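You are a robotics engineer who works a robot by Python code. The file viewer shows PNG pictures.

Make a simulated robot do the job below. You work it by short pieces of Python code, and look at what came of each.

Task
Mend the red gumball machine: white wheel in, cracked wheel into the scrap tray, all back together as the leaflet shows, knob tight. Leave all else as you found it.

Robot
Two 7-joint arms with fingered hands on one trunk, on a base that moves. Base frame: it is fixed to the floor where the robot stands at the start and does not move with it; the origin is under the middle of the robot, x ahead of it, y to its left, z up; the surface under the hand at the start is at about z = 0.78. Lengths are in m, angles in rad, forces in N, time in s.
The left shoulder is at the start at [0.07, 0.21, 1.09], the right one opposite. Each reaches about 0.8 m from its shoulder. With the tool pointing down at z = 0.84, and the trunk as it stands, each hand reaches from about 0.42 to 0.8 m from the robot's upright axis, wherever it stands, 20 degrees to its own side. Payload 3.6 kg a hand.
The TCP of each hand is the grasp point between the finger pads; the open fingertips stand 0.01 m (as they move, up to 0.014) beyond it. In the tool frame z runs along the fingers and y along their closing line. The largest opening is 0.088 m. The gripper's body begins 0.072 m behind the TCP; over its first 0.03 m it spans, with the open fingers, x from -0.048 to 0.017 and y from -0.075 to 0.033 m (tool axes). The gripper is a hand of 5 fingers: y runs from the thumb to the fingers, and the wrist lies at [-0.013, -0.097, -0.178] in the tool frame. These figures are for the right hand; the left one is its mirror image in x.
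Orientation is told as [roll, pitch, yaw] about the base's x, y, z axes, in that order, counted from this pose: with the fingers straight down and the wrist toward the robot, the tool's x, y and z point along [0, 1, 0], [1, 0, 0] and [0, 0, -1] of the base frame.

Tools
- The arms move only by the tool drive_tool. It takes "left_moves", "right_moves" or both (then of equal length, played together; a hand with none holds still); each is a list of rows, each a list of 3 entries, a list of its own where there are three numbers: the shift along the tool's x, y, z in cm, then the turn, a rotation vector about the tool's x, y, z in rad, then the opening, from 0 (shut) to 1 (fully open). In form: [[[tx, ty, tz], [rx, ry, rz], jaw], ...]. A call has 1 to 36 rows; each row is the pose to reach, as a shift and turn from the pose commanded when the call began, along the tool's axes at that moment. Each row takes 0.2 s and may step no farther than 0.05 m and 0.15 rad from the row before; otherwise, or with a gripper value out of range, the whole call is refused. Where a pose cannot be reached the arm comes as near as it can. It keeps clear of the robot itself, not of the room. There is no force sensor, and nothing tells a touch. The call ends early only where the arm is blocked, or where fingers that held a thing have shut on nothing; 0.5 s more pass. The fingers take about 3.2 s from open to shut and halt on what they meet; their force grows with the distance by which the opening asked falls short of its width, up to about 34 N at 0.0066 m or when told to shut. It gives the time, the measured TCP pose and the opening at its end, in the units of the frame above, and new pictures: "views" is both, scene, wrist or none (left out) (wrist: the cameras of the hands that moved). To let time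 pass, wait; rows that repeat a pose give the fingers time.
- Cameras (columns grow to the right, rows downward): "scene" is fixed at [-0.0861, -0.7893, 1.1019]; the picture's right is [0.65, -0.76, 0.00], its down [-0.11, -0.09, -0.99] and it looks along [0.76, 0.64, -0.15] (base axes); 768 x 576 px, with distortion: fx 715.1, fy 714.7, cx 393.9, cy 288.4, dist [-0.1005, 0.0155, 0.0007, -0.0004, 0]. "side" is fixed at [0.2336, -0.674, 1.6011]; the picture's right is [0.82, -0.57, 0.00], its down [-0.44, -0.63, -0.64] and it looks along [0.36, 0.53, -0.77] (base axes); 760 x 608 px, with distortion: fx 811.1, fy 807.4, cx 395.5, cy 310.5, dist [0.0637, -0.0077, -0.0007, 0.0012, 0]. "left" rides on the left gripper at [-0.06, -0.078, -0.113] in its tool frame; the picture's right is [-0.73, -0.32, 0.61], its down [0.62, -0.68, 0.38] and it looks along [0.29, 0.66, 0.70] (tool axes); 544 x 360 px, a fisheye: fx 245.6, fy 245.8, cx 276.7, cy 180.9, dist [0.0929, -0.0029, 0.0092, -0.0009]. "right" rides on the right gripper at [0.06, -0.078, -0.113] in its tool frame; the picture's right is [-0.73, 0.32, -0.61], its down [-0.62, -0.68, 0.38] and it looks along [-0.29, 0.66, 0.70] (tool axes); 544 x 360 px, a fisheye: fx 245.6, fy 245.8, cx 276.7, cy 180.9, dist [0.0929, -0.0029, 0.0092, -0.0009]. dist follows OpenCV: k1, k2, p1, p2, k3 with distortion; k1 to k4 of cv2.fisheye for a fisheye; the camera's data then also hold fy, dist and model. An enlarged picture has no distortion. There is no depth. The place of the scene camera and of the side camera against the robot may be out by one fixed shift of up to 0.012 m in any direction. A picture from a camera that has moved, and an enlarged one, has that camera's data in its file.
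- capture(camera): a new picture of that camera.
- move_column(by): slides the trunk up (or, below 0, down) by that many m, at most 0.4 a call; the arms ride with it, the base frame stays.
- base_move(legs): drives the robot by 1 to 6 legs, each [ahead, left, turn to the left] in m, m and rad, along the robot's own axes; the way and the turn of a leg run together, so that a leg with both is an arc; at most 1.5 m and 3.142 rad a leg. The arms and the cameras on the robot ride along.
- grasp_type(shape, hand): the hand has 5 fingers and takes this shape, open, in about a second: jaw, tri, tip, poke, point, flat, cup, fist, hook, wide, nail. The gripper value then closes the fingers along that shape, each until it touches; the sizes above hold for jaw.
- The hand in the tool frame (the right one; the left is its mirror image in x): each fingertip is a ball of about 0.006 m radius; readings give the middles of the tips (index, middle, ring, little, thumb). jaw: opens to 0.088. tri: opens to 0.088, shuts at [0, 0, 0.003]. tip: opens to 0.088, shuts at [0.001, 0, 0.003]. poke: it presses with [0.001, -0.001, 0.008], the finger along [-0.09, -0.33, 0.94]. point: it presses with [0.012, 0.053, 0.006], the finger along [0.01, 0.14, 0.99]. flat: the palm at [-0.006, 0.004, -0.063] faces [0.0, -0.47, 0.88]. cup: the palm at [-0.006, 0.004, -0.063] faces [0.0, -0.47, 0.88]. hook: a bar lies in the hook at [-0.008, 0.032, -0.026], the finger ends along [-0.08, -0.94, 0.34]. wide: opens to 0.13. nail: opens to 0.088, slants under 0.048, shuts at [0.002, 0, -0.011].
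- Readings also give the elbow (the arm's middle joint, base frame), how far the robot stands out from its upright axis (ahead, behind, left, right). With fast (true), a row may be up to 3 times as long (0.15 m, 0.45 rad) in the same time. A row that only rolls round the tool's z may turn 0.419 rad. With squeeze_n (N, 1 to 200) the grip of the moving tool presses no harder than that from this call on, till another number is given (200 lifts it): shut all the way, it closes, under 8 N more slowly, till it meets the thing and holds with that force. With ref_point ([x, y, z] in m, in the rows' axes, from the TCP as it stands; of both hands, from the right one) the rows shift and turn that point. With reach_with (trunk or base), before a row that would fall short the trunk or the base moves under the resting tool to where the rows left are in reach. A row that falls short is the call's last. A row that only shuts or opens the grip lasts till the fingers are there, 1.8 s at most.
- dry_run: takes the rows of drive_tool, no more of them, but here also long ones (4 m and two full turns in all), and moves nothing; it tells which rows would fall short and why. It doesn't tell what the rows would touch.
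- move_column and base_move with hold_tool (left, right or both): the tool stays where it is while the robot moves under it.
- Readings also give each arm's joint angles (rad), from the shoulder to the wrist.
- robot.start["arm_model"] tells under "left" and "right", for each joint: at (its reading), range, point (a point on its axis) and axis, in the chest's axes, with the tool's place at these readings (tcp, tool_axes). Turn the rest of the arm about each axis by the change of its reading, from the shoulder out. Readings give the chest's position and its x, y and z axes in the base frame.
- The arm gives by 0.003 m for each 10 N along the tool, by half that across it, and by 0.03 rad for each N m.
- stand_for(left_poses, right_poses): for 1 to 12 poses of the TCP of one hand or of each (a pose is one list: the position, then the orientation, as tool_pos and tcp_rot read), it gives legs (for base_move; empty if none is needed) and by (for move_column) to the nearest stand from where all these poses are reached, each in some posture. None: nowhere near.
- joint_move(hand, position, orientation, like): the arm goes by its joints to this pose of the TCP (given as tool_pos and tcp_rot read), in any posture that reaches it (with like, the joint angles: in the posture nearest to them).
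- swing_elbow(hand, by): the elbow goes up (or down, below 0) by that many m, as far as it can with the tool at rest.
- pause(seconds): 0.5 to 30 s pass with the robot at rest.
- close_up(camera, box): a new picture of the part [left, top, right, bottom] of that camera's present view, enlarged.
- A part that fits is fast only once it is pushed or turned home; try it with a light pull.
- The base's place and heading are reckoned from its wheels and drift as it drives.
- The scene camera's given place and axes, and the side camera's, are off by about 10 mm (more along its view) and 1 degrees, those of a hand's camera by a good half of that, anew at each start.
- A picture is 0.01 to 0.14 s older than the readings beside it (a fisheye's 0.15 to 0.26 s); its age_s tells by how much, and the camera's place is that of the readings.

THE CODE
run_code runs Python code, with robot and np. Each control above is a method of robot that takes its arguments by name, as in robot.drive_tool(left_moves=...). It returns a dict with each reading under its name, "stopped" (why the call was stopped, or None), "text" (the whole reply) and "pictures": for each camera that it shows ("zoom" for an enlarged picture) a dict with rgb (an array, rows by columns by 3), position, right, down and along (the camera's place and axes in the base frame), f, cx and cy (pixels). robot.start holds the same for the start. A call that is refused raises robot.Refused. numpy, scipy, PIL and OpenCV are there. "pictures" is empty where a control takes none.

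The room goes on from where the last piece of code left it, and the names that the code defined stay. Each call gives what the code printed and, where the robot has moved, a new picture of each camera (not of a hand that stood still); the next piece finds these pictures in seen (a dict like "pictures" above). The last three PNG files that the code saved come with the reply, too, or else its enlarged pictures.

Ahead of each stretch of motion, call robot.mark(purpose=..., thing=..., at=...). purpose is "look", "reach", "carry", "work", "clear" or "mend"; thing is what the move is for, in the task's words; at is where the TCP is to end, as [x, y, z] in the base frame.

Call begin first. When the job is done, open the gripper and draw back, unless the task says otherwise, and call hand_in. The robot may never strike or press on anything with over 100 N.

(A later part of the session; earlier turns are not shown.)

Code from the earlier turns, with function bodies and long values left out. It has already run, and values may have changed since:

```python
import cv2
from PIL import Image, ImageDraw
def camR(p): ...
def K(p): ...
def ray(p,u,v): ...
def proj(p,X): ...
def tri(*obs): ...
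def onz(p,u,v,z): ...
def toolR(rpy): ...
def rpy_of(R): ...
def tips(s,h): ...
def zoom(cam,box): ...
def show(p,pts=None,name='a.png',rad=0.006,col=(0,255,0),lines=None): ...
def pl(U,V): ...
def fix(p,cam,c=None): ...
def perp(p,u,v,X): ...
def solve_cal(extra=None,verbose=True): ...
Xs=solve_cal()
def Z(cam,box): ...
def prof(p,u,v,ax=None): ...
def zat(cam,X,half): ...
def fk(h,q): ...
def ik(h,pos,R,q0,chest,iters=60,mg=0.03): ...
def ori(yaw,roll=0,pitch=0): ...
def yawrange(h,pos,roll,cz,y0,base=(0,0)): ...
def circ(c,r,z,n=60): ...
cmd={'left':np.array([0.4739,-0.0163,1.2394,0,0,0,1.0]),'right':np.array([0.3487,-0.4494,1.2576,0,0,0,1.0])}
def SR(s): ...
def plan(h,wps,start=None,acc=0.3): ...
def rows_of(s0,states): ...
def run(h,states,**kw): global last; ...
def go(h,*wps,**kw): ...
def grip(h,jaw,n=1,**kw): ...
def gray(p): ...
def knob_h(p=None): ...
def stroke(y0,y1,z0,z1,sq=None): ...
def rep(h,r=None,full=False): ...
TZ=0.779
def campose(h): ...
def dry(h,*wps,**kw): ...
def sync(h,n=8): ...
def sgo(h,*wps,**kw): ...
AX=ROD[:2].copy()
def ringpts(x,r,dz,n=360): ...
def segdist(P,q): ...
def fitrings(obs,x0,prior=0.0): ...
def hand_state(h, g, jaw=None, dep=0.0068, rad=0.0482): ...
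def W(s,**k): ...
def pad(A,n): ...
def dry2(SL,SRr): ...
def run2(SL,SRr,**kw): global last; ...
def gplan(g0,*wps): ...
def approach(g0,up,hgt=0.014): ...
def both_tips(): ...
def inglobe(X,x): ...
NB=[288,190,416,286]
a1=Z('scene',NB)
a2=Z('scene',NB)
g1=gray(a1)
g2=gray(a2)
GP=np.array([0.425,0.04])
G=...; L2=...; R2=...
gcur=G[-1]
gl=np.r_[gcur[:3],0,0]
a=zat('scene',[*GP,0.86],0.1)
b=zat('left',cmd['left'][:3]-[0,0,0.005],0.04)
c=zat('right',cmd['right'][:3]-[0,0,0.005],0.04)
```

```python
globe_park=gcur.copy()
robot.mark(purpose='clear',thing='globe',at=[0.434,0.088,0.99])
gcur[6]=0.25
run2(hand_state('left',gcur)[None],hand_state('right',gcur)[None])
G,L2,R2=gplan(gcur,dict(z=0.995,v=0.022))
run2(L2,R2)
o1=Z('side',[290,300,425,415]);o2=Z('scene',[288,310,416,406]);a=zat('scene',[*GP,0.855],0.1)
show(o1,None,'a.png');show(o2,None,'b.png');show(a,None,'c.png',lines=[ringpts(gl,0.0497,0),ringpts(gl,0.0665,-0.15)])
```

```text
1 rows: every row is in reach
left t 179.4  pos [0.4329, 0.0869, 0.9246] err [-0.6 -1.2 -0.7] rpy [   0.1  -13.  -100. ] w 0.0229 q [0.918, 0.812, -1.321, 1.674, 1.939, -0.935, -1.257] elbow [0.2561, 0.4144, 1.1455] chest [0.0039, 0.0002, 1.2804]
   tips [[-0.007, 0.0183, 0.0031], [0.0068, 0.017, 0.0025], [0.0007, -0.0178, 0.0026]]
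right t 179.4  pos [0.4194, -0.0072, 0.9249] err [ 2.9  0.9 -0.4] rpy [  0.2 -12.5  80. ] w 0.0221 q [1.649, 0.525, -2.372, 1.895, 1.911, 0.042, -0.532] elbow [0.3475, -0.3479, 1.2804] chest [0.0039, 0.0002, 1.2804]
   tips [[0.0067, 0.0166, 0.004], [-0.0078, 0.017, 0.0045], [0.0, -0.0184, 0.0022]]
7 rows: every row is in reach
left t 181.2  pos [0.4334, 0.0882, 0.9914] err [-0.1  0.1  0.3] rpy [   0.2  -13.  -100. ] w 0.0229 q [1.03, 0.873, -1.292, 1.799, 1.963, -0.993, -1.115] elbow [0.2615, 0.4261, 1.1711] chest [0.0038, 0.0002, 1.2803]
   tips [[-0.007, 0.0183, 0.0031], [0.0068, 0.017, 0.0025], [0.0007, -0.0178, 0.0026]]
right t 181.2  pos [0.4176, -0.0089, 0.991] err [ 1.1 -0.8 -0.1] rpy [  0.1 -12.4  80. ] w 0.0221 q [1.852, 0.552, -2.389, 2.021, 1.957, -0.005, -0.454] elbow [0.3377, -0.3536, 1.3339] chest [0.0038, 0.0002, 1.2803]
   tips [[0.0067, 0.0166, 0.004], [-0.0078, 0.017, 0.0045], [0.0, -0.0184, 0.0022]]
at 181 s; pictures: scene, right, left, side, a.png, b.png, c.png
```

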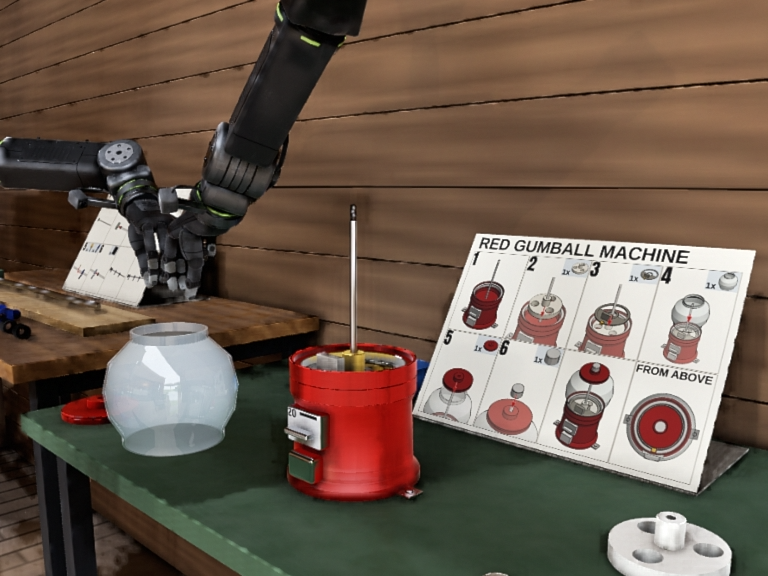

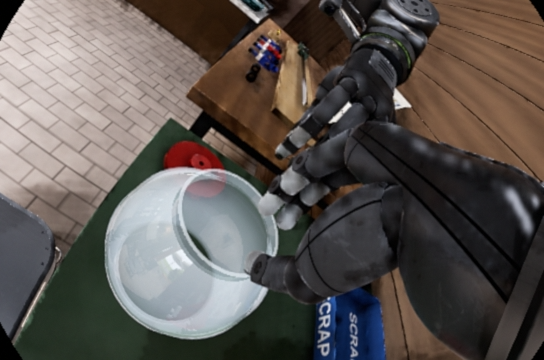

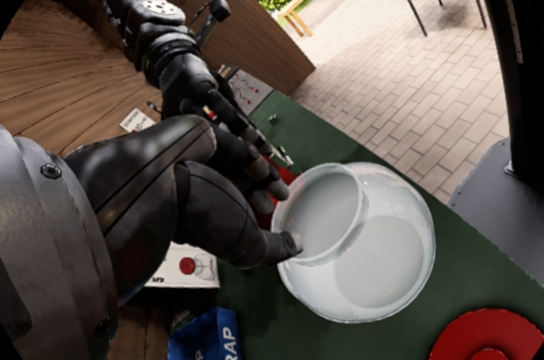

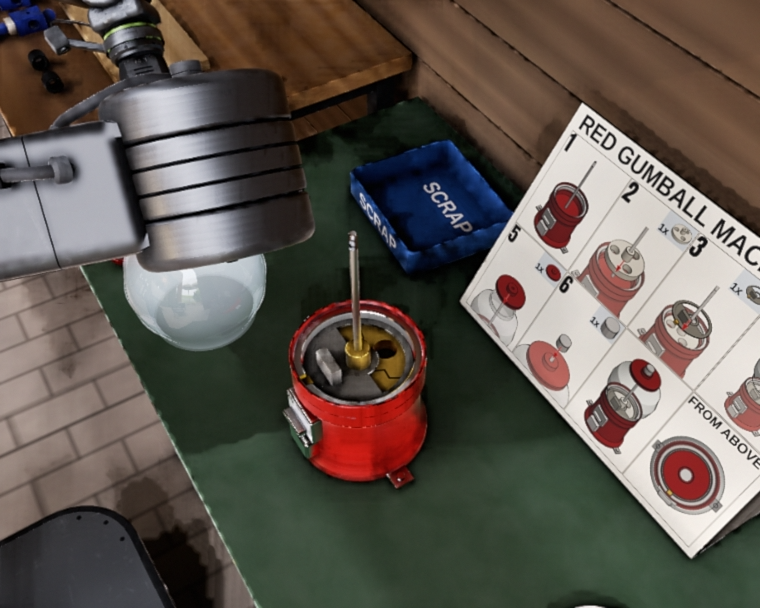

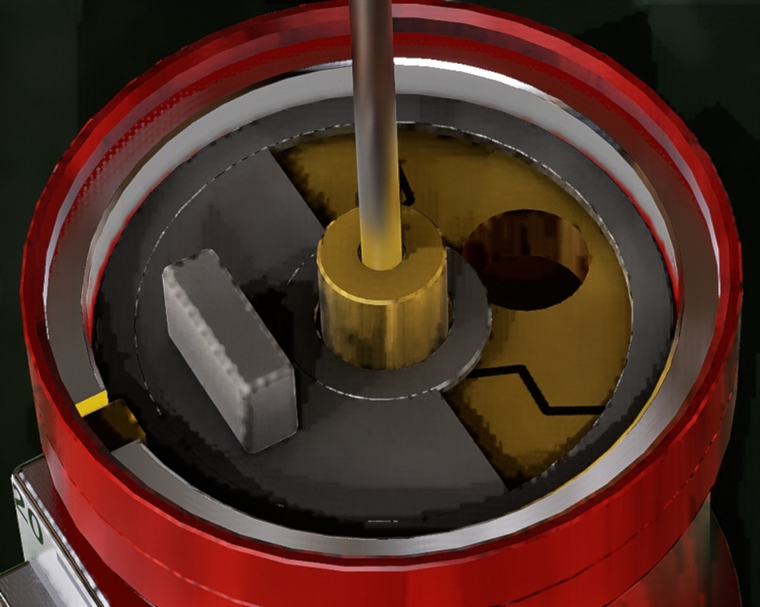

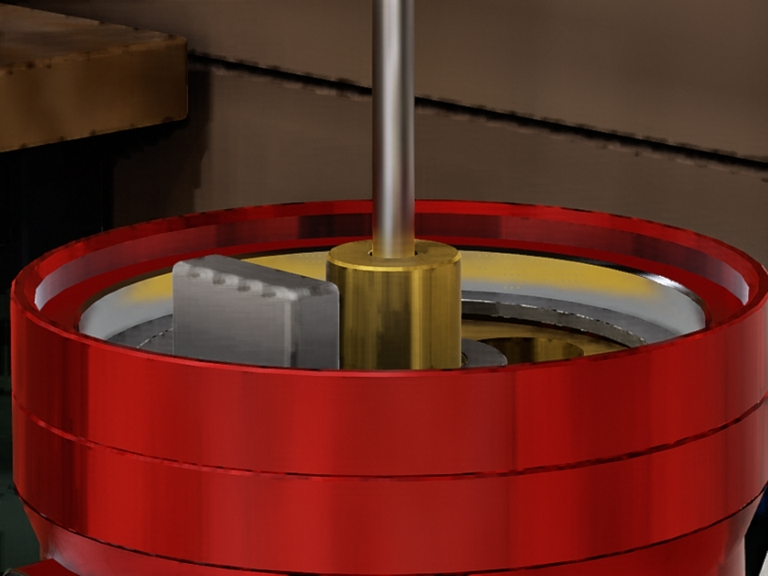

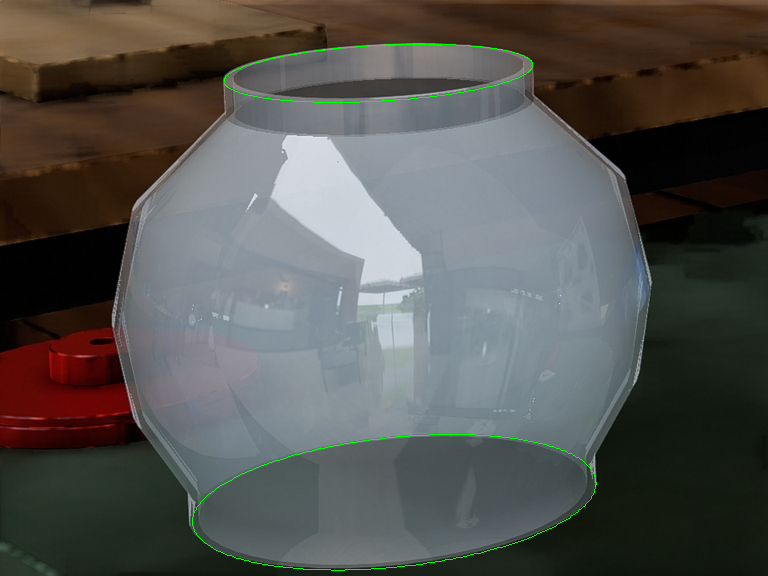

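```python
cs=[tri((o1,*a_),(o2,*b_)) for a_,b_ in zip([(162,268),(212,248),(293,368),(245,393)],[(173,265),(219,254),(339,283),(293,295)])]
print(cs);BK=np.mean([c_[0] for c_ in cs],0);print('block top',BK,BK[:2]-AX)
e1=onz(o1,272,150,0.906);e2=onz(o1,506,490,0.906);print('plate edge',e1,e2,np.degrees(np.arctan2(*(e1-e2)[[1,0]])))
print('notch',onz(o1,105,390,0.9147),onz(o1,141,441,0.9147),'tab',onz(o1,124,399,0.909),onz(o1,146,436,0.909))
robot.mark(purpose='reach',thing='cover plate',at=[BK[0],BK[1],0.922])
sgo('right',dict(p=[0.405,-0.13,1.0],roll=-17,pitch=-5,yaw=85,b=0.05),dict(p=[0.435,-0.22,0.985],roll=-25,pitch=0,yaw=87.3,jaw=0.6))
last=robot.grasp_type(shape='tip',hand='right');cmd['right'][6]=1.0
print(last['right_grip_width'],last['right_fingertips'])
a=Z('scene',[230,210,430,400]);show(a,tips(last,'right'),'a.png')
c=zat('right',[0.485,-0.222,0.912],0.08);show(c,None,'c.png',lines=[circ(AX,0.073,0.922),circ(AX,0.013,0.9265)]);ref_plate_r=c
```

```text
[(array([ 0.4617, -0.2026,  0.9283]), [0.0002, 0.0002]), (array([ 0.4724, -0.2041,  0.9288]), [0.0, 0.0]), (array([ 0.4699, -0.2385,  0.9291]), [0.0001, 0.0001]), (array([ 0.459 , -0.2379,  0.9286]), [0.0003, 0.0003])]
block top [ 0.4657 -0.2208  0.9287] [-0.0353  0.0019]
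plate edge [ 0.5044 -0.1731  0.906 ] [ 0.4971 -0.2727  0.906 ] 85.80823648631531
notch [ 0.4411 -0.2129  0.9147] [ 0.4407 -0.2276  0.9147] tab [ 0.4449 -0.2132  0.909 ] [ 0.4439 -0.2234  0.909 ]
12 rows: every row is in reach
right t 185.1  pos [0.4359, -0.2193, 0.9858] err [0.9 0.7 0.8] rpy [-24.6   0.2  87.3] w 0.0535
   q [1.489, 1.326, -1.929, 2.143, 1.522, -0.475, -0.955] elbow [0.1706, -0.5017, 1.2624]
0.0837 [[-0.0008, 0.0492, 0.0018], [-0.0062, -0.0027, -0.0348], [-0.021, -0.0063, -0.0476], [-0.0315, -0.0069, -0.0522], [-0.0003, -0.0488, 0.0028]]
at 186 s; pictures: scene, right, side, a.png, c.png
```

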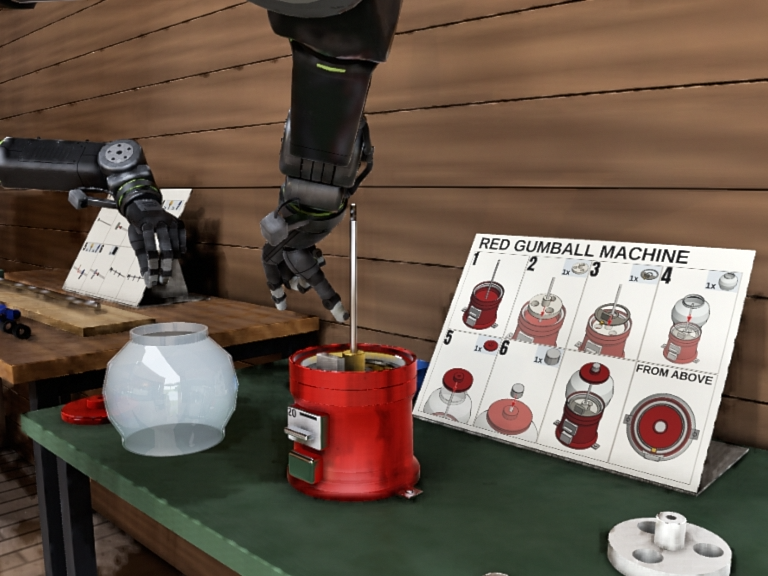

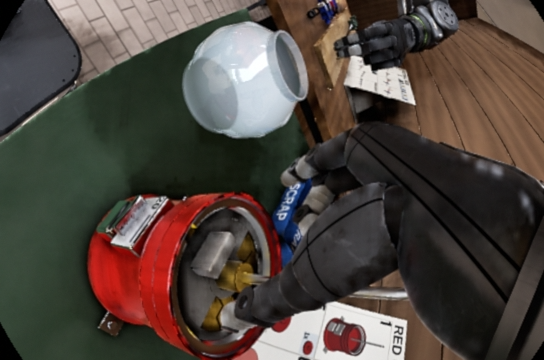

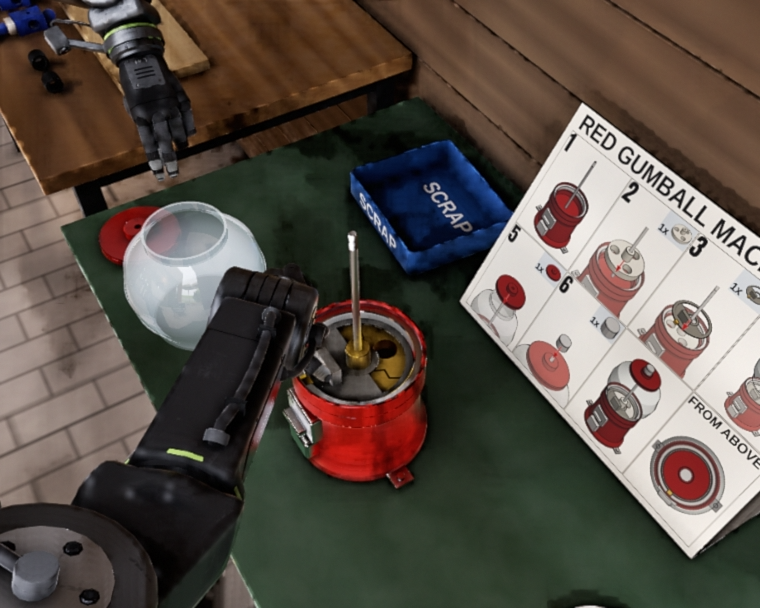

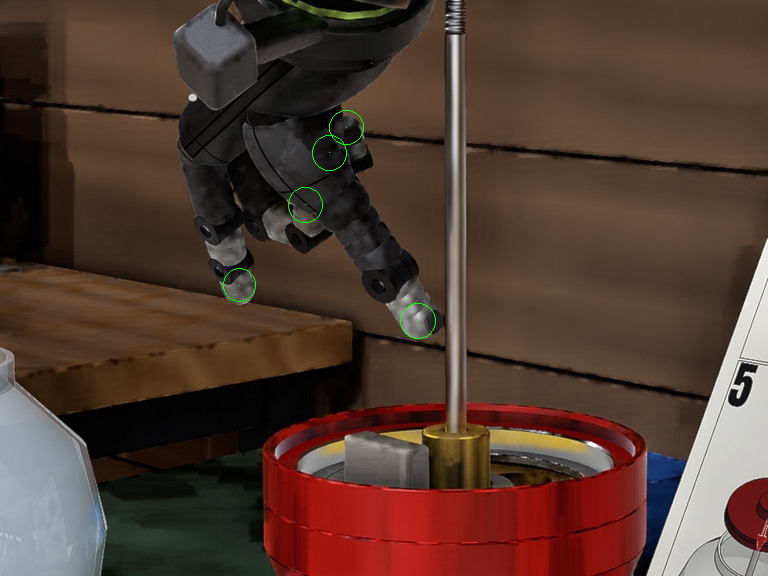

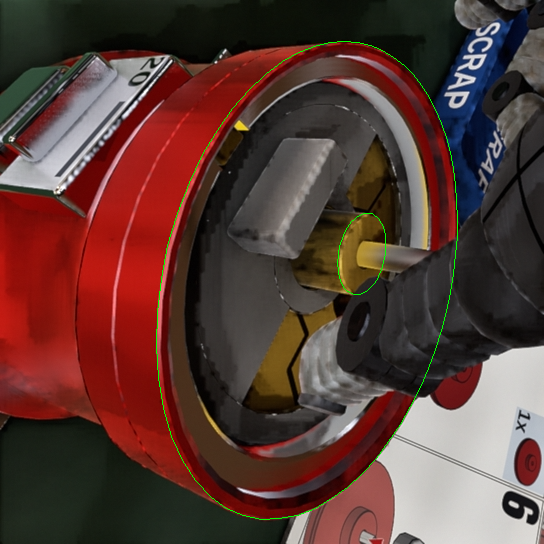

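```python
Rp=ori(86,-25);ball=np.array([0.4657,-0.2203,0.9198]);tcp=ball-0.003*Rp[:,2]-[0.0005,0,0]
sgo('right',dict(p=tcp+[-0.003,0,0.028],yaw=86,jaw=0.58,v=0.008,b=0.008),dict(p=tcp,v=0.01))
print(last['right_fingertips']);print(tips(last,'right'))
a=Z('scene',[270,300,398,396]);b=zat('side',[0.47,-0.222,0.92],0.045);c=zat('right',[0.466,-0.222,0.918],0.04)
for p,n in((a,'a'),(b,'b'),(c,'c')): show(p,[ball+s*0.031*Rp[:,1] for s in(-1,1)],n+'.png',lines=[np.array([ball-0.018*Rp[:,1],ball+0.018*Rp[:,1]])])
```

```text
13 rows: every row is in reach
right t 189.0  pos [0.4648, -0.2197, 0.9242] err [0.9 0.5 1.7] rpy [-24.9   0.3  85.9] w 0.0505
   q [1.356, 1.18, -1.944, 1.944, 1.52, -0.337, -1.004] elbow [0.2088, -0.4871, 1.2378]
[[0.0001, 0.031, 0.004], [-0.0071, -0.0035, -0.0392], [-0.0209, -0.0058, -0.0455], [-0.0315, -0.0069, -0.0522], [0.0002, -0.0324, 0.0032]]
[[ 0.4686 -0.1889  0.9203]
 [ 0.4545 -0.2222  0.9628]
 [ 0.4642 -0.2252  0.9743]
 [ 0.4709 -0.2267  0.9849]
 [ 0.4636 -0.2521  0.9214]]
at 189 s; pictures: scene, right, side, a.png, b.png, c.png
```

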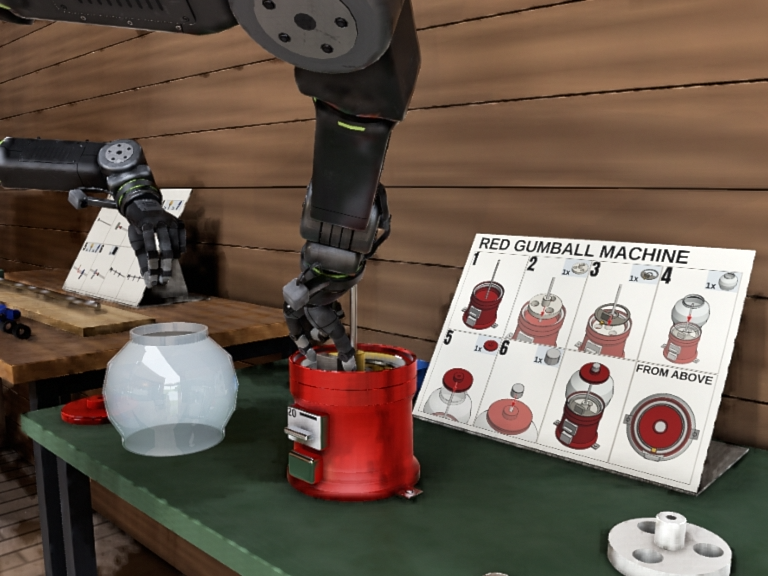

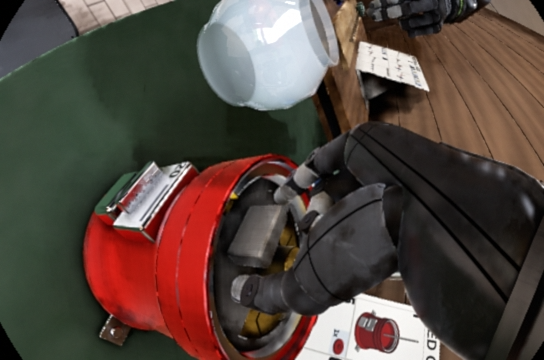

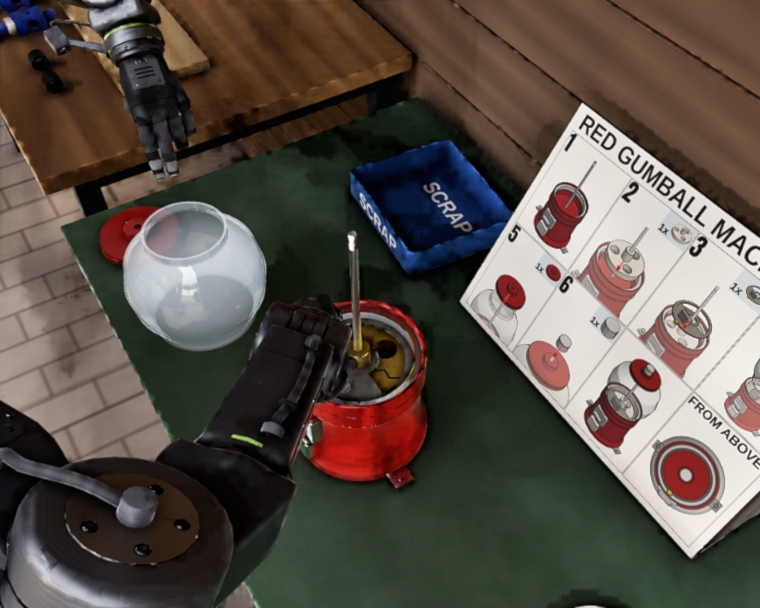

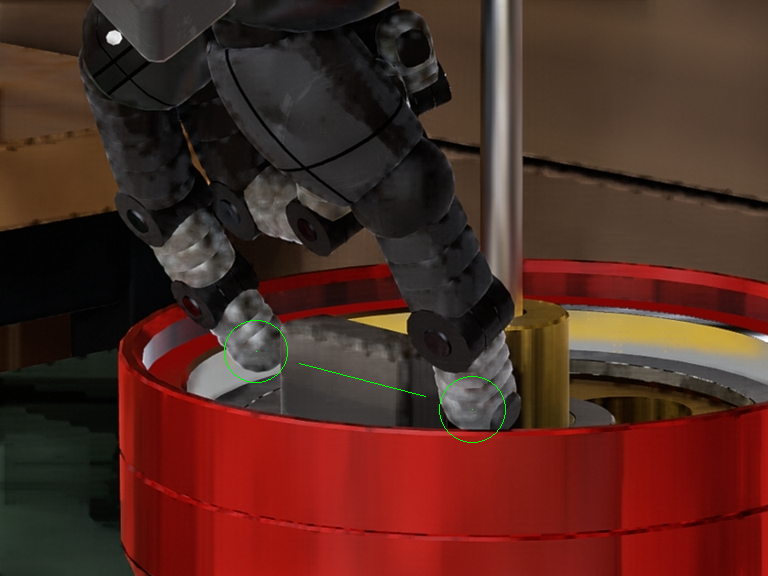

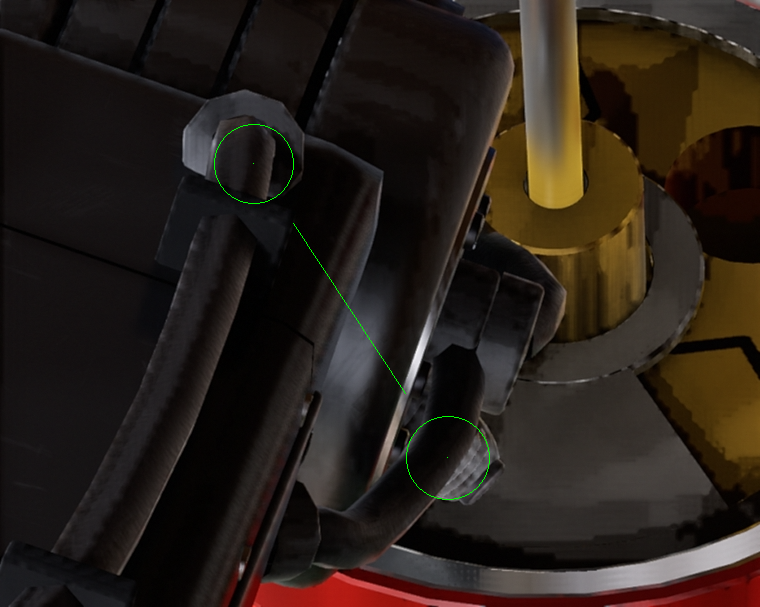

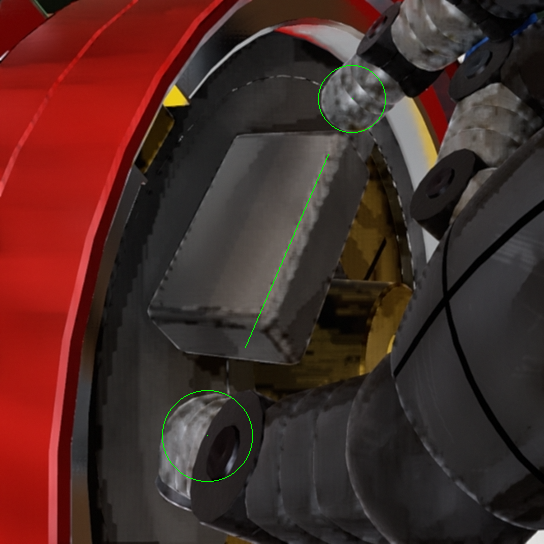

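```python
grip('right',0.0,squeeze_n=22)
plate_grasp=cmd['right'].copy()
PB=[180,130,380,330]
pg0=Z('right',PB)
PP=np.array([0.52,-0.425])
robot.mark(purpose='carry',thing='cover plate',at=[PP[0]-0.035,PP[1],0.80])
sgo('right',dict(d=[0,0,0.04],v=0.008))
print(last['right_fingertips'])
pg1=Z('right',PB)
a=Z('scene',[272,280,432,400])
show(pg0,None,'a.png');show(pg1,None,'b.png');show(a,None,'c.png',lines=[circ(AX,0.059,0.946)])
```

```text
right t 190.8  pos [0.4646, -0.22, 0.9239] err [0.7 0.2 1.4] rpy [-24.8   0.5  85.9] w 0.0254
  tips [[-0.0009, 0.0205, 0.0029], [-0.0074, -0.0034, -0.0458], [-0.0221, -0.0066, -0.0505], [-0.0299, -0.0057, -0.0564], [0.0005, -0.0224, 0.0019]]
9 rows: every row is in reach
right t 193.1  pos [0.4649, -0.2193, 0.9638] err [1.  0.9 1.3] rpy [-24.9   0.5  85.8] w 0.0253
   q [1.421, 1.236, -1.897, 2.018, 1.538, -0.435, -0.974] elbow [0.1947, -0.49, 1.2533]
[[-0.0009, 0.0205, 0.0029], [-0.0067, -0.0018, -0.0488], [-0.0211, -0.0037, -0.0552], [-0.0312, -0.0051, -0.0591], [-0.0001, -0.0218, 0.0014]]
at 193 s; pictures: scene, right, side, a.png, b.png, c.png
```

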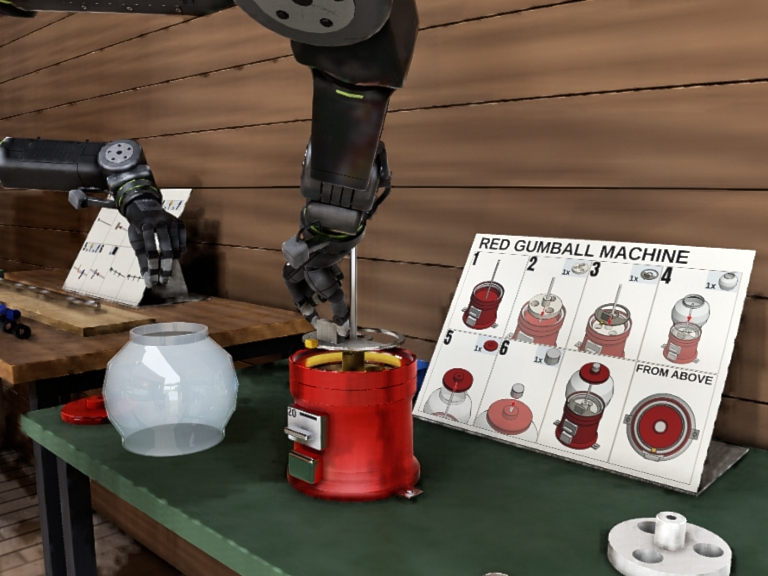

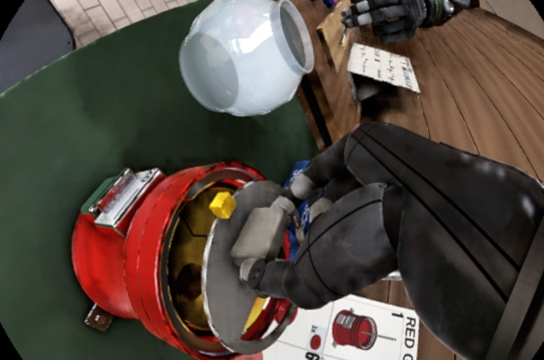

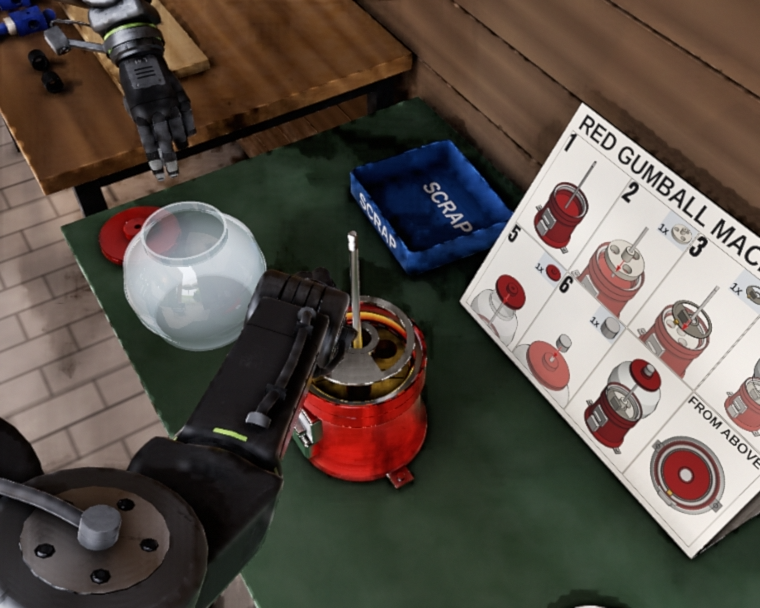

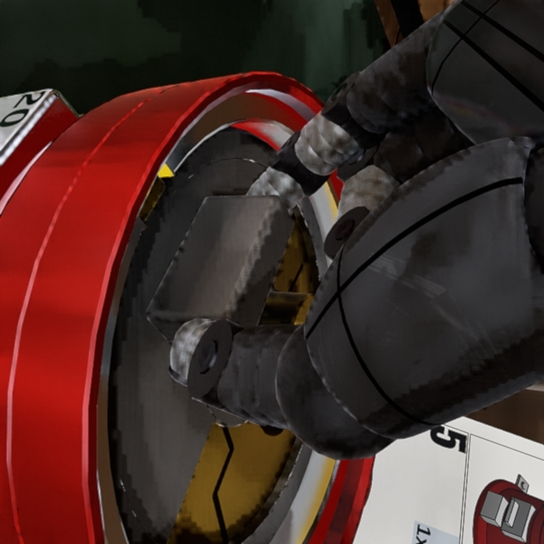

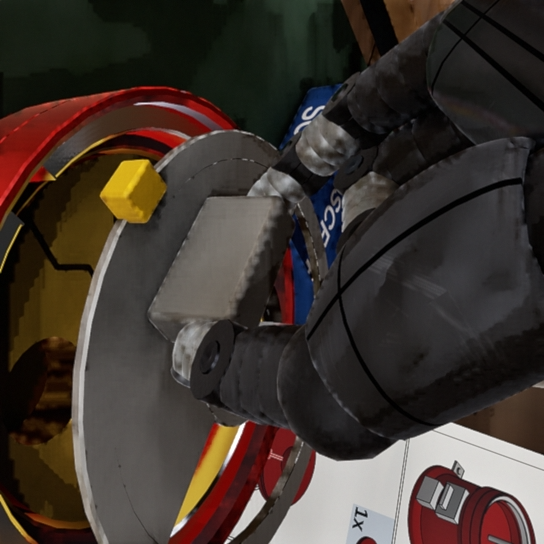

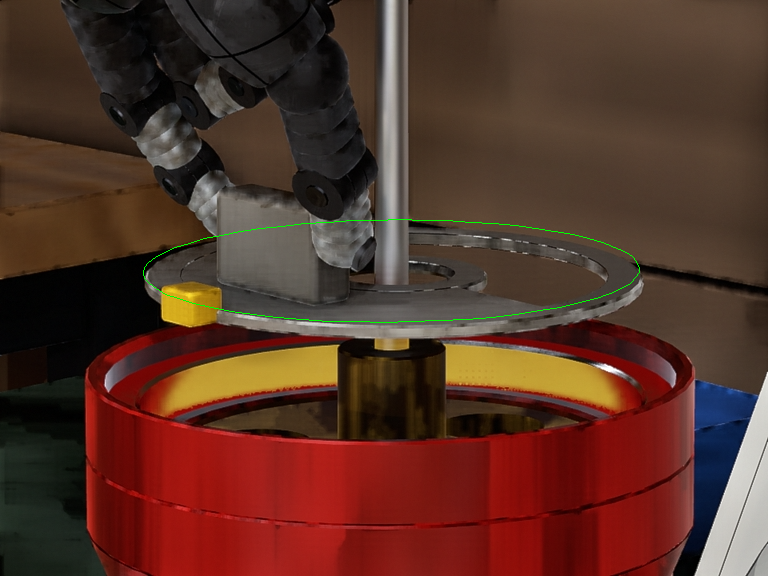

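```python
plate_up=a
POFF=plate_grasp[:2]-AX
PP=np.array([0.555,-0.42]);pt=PP+POFF
robot.mark(purpose='carry',thing='cover plate',at=[*pt,0.798])
sgo('right',dict(z=1.155,v=0.022,b=0.02),dict(p=[pt[0],pt[1]+0.02,1.135],v=0.03,b=0.06),dict(p=[*pt,0.83],v=0.032,b=0.008),dict(z=0.798,v=0.008))
a=zat('scene',[*PP,0.79],0.06);b=zat('side',[*PP,0.79],0.07);pg2=Z('right',PB)
show(a,None,'a.png',lines=[circ(PP,0.059,TZ+0.003)]);show(b,None,'b.png',lines=[circ(PP,0.059,TZ+0.003)]);show(pg2,None,'c.png')
```

```text
31 rows: every row is in reach
right t 199.6  pos [0.518, -0.4182, 0.8004] err [ 0.1 -0.7  2.4] rpy [-24.8   0.2  85.9] w 0.025
   q [0.752, 0.939, -1.286, 0.819, 2.459, -0.876, -2.426] elbow [0.2149, -0.4405, 1.1355]
at 200 s; pictures: scene, right, side, a.png, b.png, c.png
```

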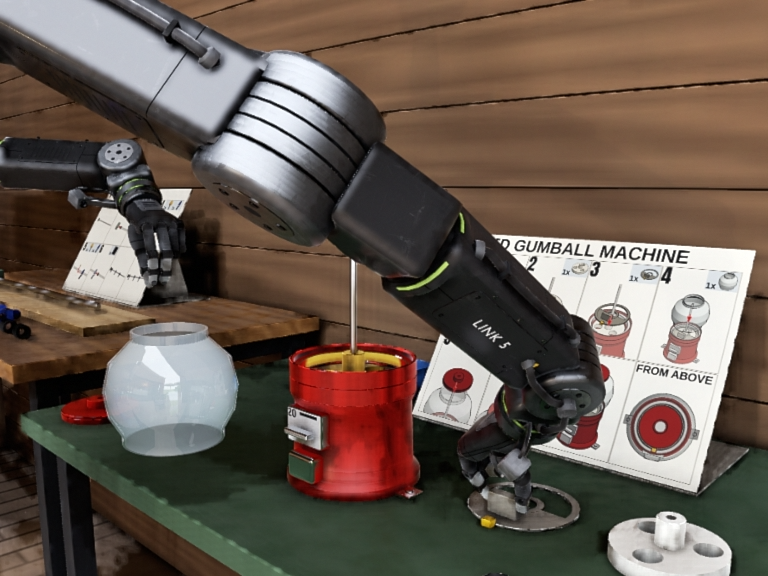

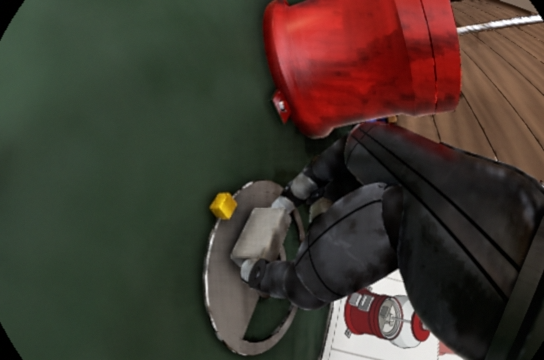

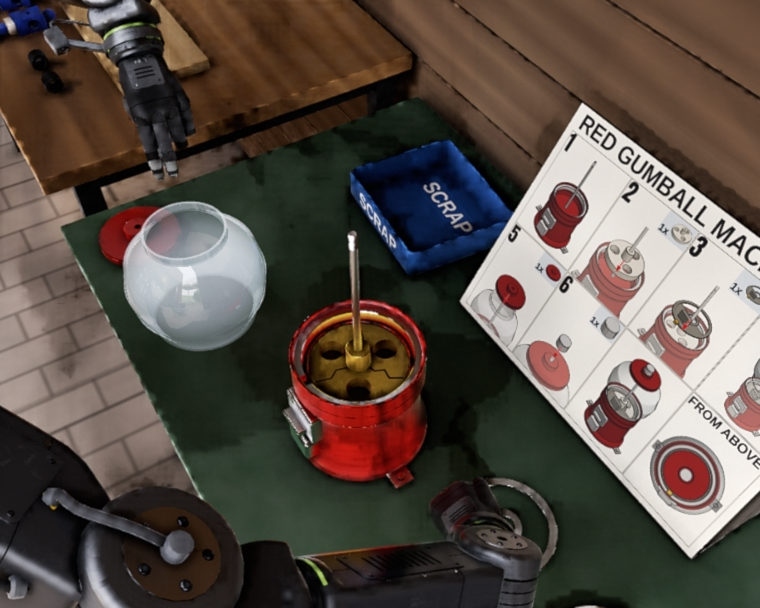

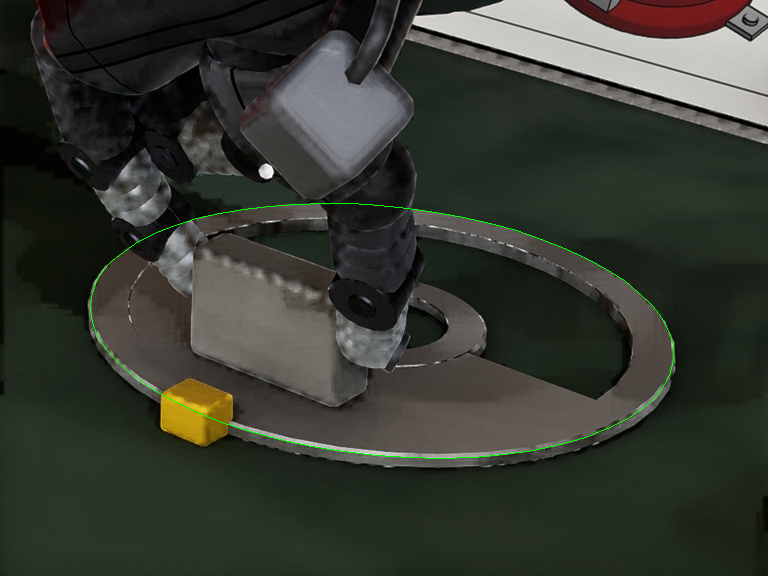

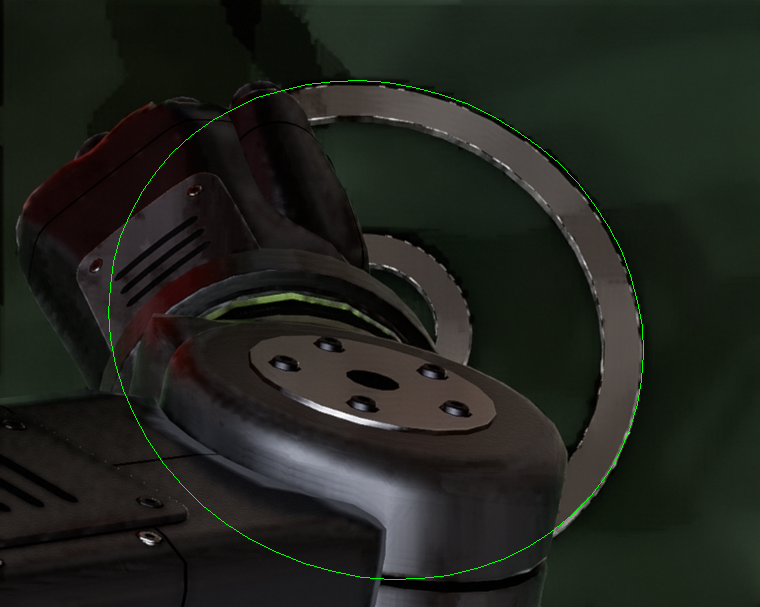

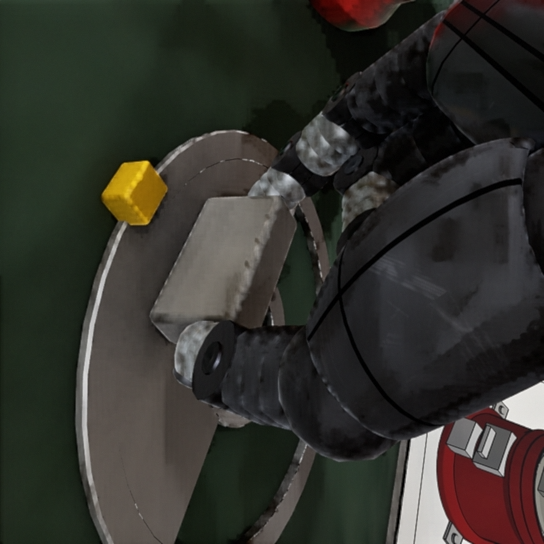

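```python
plate_park=cmd['right'].copy()
WW=Xs['wh'].copy()
robot.mark(purpose='clear',thing='cover plate',at=[WW[0],WW[1],1.08])
grip('right',0.58)
sgo('right',dict(z=0.87,v=0.025,b=0.025),dict(p=[WW[0],WW[1],1.08],yaw=-15,roll=28,w=0.14))
a=zat('scene',[*PP,0.79],0.06);show(a,None,'a.png',lines=[circ(PP,0.059,TZ+0.003)]);ref_platepark=a
o3=Z('side',[290,300,425,415]);show(o3,None,'b.png');o4=Z('scene',[288,310,416,406]);show(o4,None,'c.png')
Rh=ori(0,-28);hubc=np.array([*AX,0.917]);tcp=hubc-0.003*Rh[:,2]
dry('left',dict(p=[0.49,-0.10,1.0],yaw=-10,roll=-25,pitch=0,jaw=0.5,b=0.04),dict(p=tcp+[0,0.0,0.035],yaw=0,roll=-28,b=0.015),dict(p=tcp,b=0),dict(z=1.17),dict(p=[0.768,0.035,1.03],yaw=30))
```

```text
right t 201.2  pos [0.5171, -0.4177, 0.7995] err [-0.8 -0.2  1.5] rpy [-24.7   0.1  86. ] w 0.0516
  tips [[0.0003, 0.0307, 0.0035], [-0.0071, -0.0024, -0.0396], [-0.0206, -0.0064, -0.047], [-0.0312, -0.0056, -0.0546], [-0.0009, -0.0317, 0.0035]]
21 rows: every row is in reach
right t 206.4  pos [0.5379, -0.5833, 1.0815] err [ 0.9 -0.7  1.5] rpy [ 27.9  -0.1 -15.1] w 0.0516
   q [1.361, 1.353, -1.456, 0.941, 2.206, -0.918, -0.232] elbow [0.1624, -0.5022, 1.2629]
38 rows: every row is in reach
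at 206 s; pictures: scene, right, side, a.png, b.png, c.png
```

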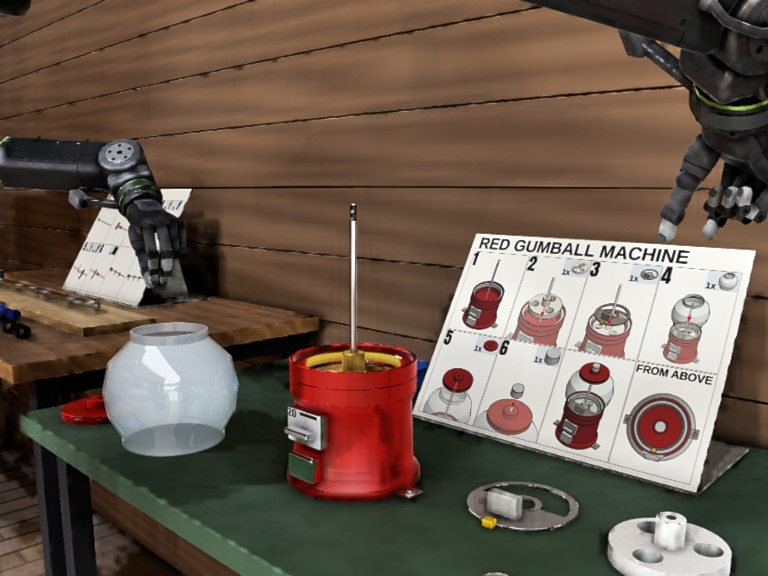

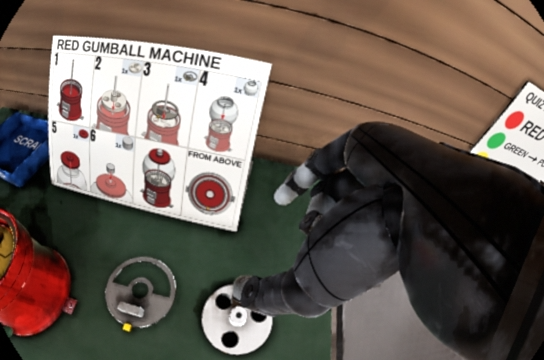

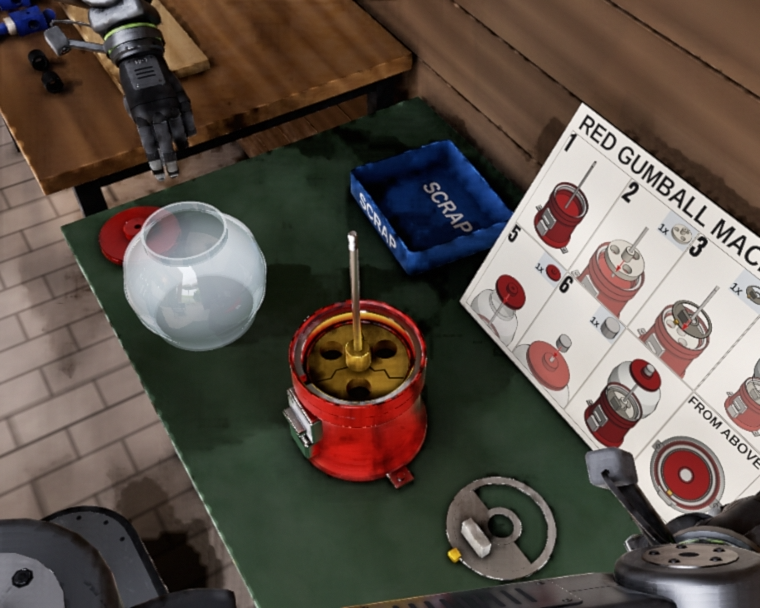

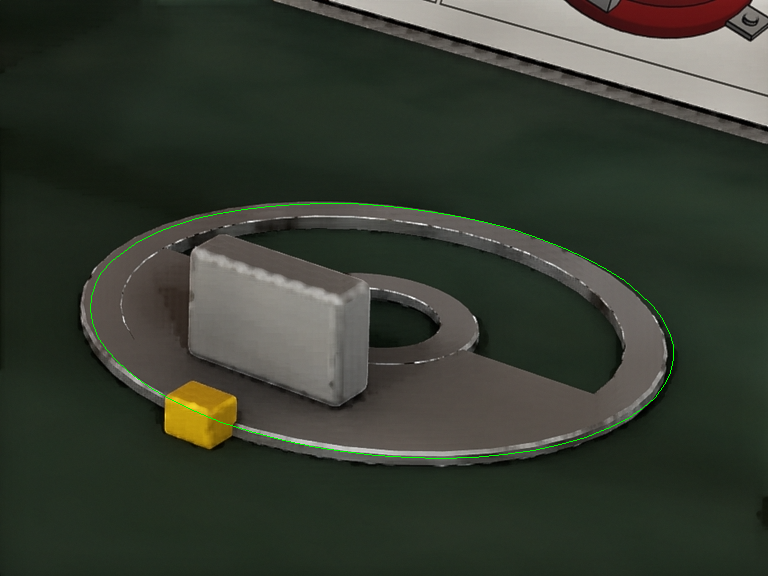

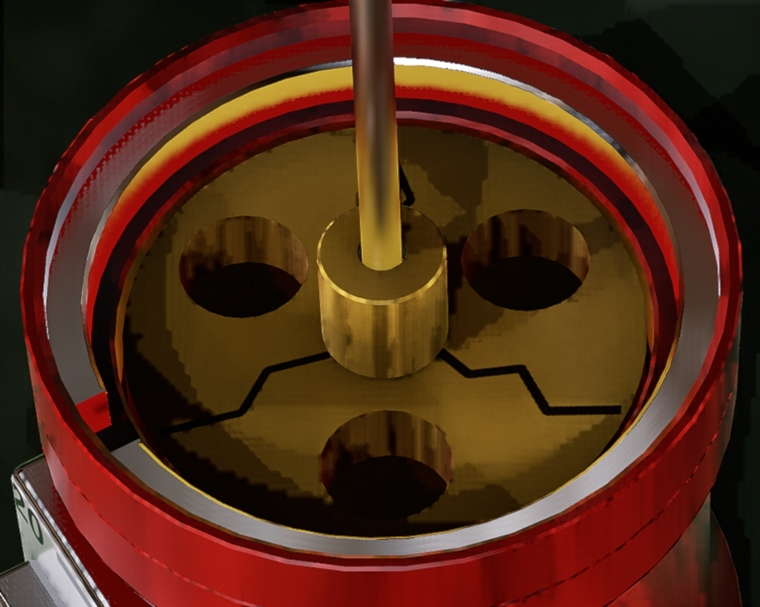

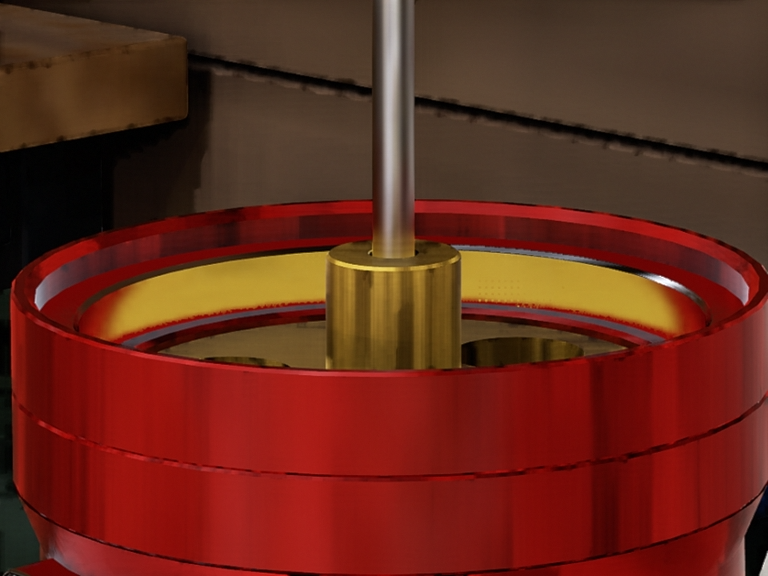

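```python
for uv in [(386,463),(526,259),(243,266)]:
    X=onz(o3,*uv,0.9005);print('old pocket',np.degrees(np.arctan2(X[1]-AX[1],X[0]-AX[0])))
robot.mark(purpose='reach',thing='cracked wheel',at=tcp.tolist())
sgo('left',dict(p=[0.497,-0.11,1.0],yaw=-8,roll=-26,pitch=0,jaw=0.48,b=0.04),dict(p=tcp+[0,0.0,0.035],yaw=0,roll=-28,v=0.025,b=0.015),dict(p=tcp,v=0.01))
print(last['left_fingertips']);print(tips(last,'left'))
a=Z('scene',[230,200,470,400]);b=zat('side',[*AX,0.93],0.06);c=zat('left',[*AX,0.93],0.055)
for p,n in((a,'a'),(b,'b'),(c,'c')): show(p,tips(last,'left')[[0,1,4]],n+'.png',lines=[circ(AX,0.013,0.9265)])
```

```text
old pocket -123.13448836580854
old pocket -1.6264116866088152
old pocket 117.50699002227907
24 rows: every row is in reach
left t 212.4  pos [0.5005, -0.2221, 0.9194] err [-0.6 -0.8 -0.2] rpy [-27.8   0.1  -0.3] w 0.0413
   q [0.967, -0.091, -1.51, 1.274, 0.307, -1.004, 1.751] elbow [0.3184, 0.1541, 1.11]
[[-0.0065, 0.026, 0.0025], [0.007, 0.0261, 0.003], [0.0218, -0.0067, -0.0475], [0.0293, -0.007, -0.0518], [0.0002, -0.0271, 0.0026]]
[[ 0.5265 -0.2291  0.9202]
 [ 0.5266 -0.2174  0.9135]
 [ 0.494  -0.1806  0.9512]
 [ 0.4938 -0.172   0.9515]
 [ 0.4734 -0.223   0.917 ]]
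at 212 s; pictures: scene, left, side, a.png, b.png, c.png
```

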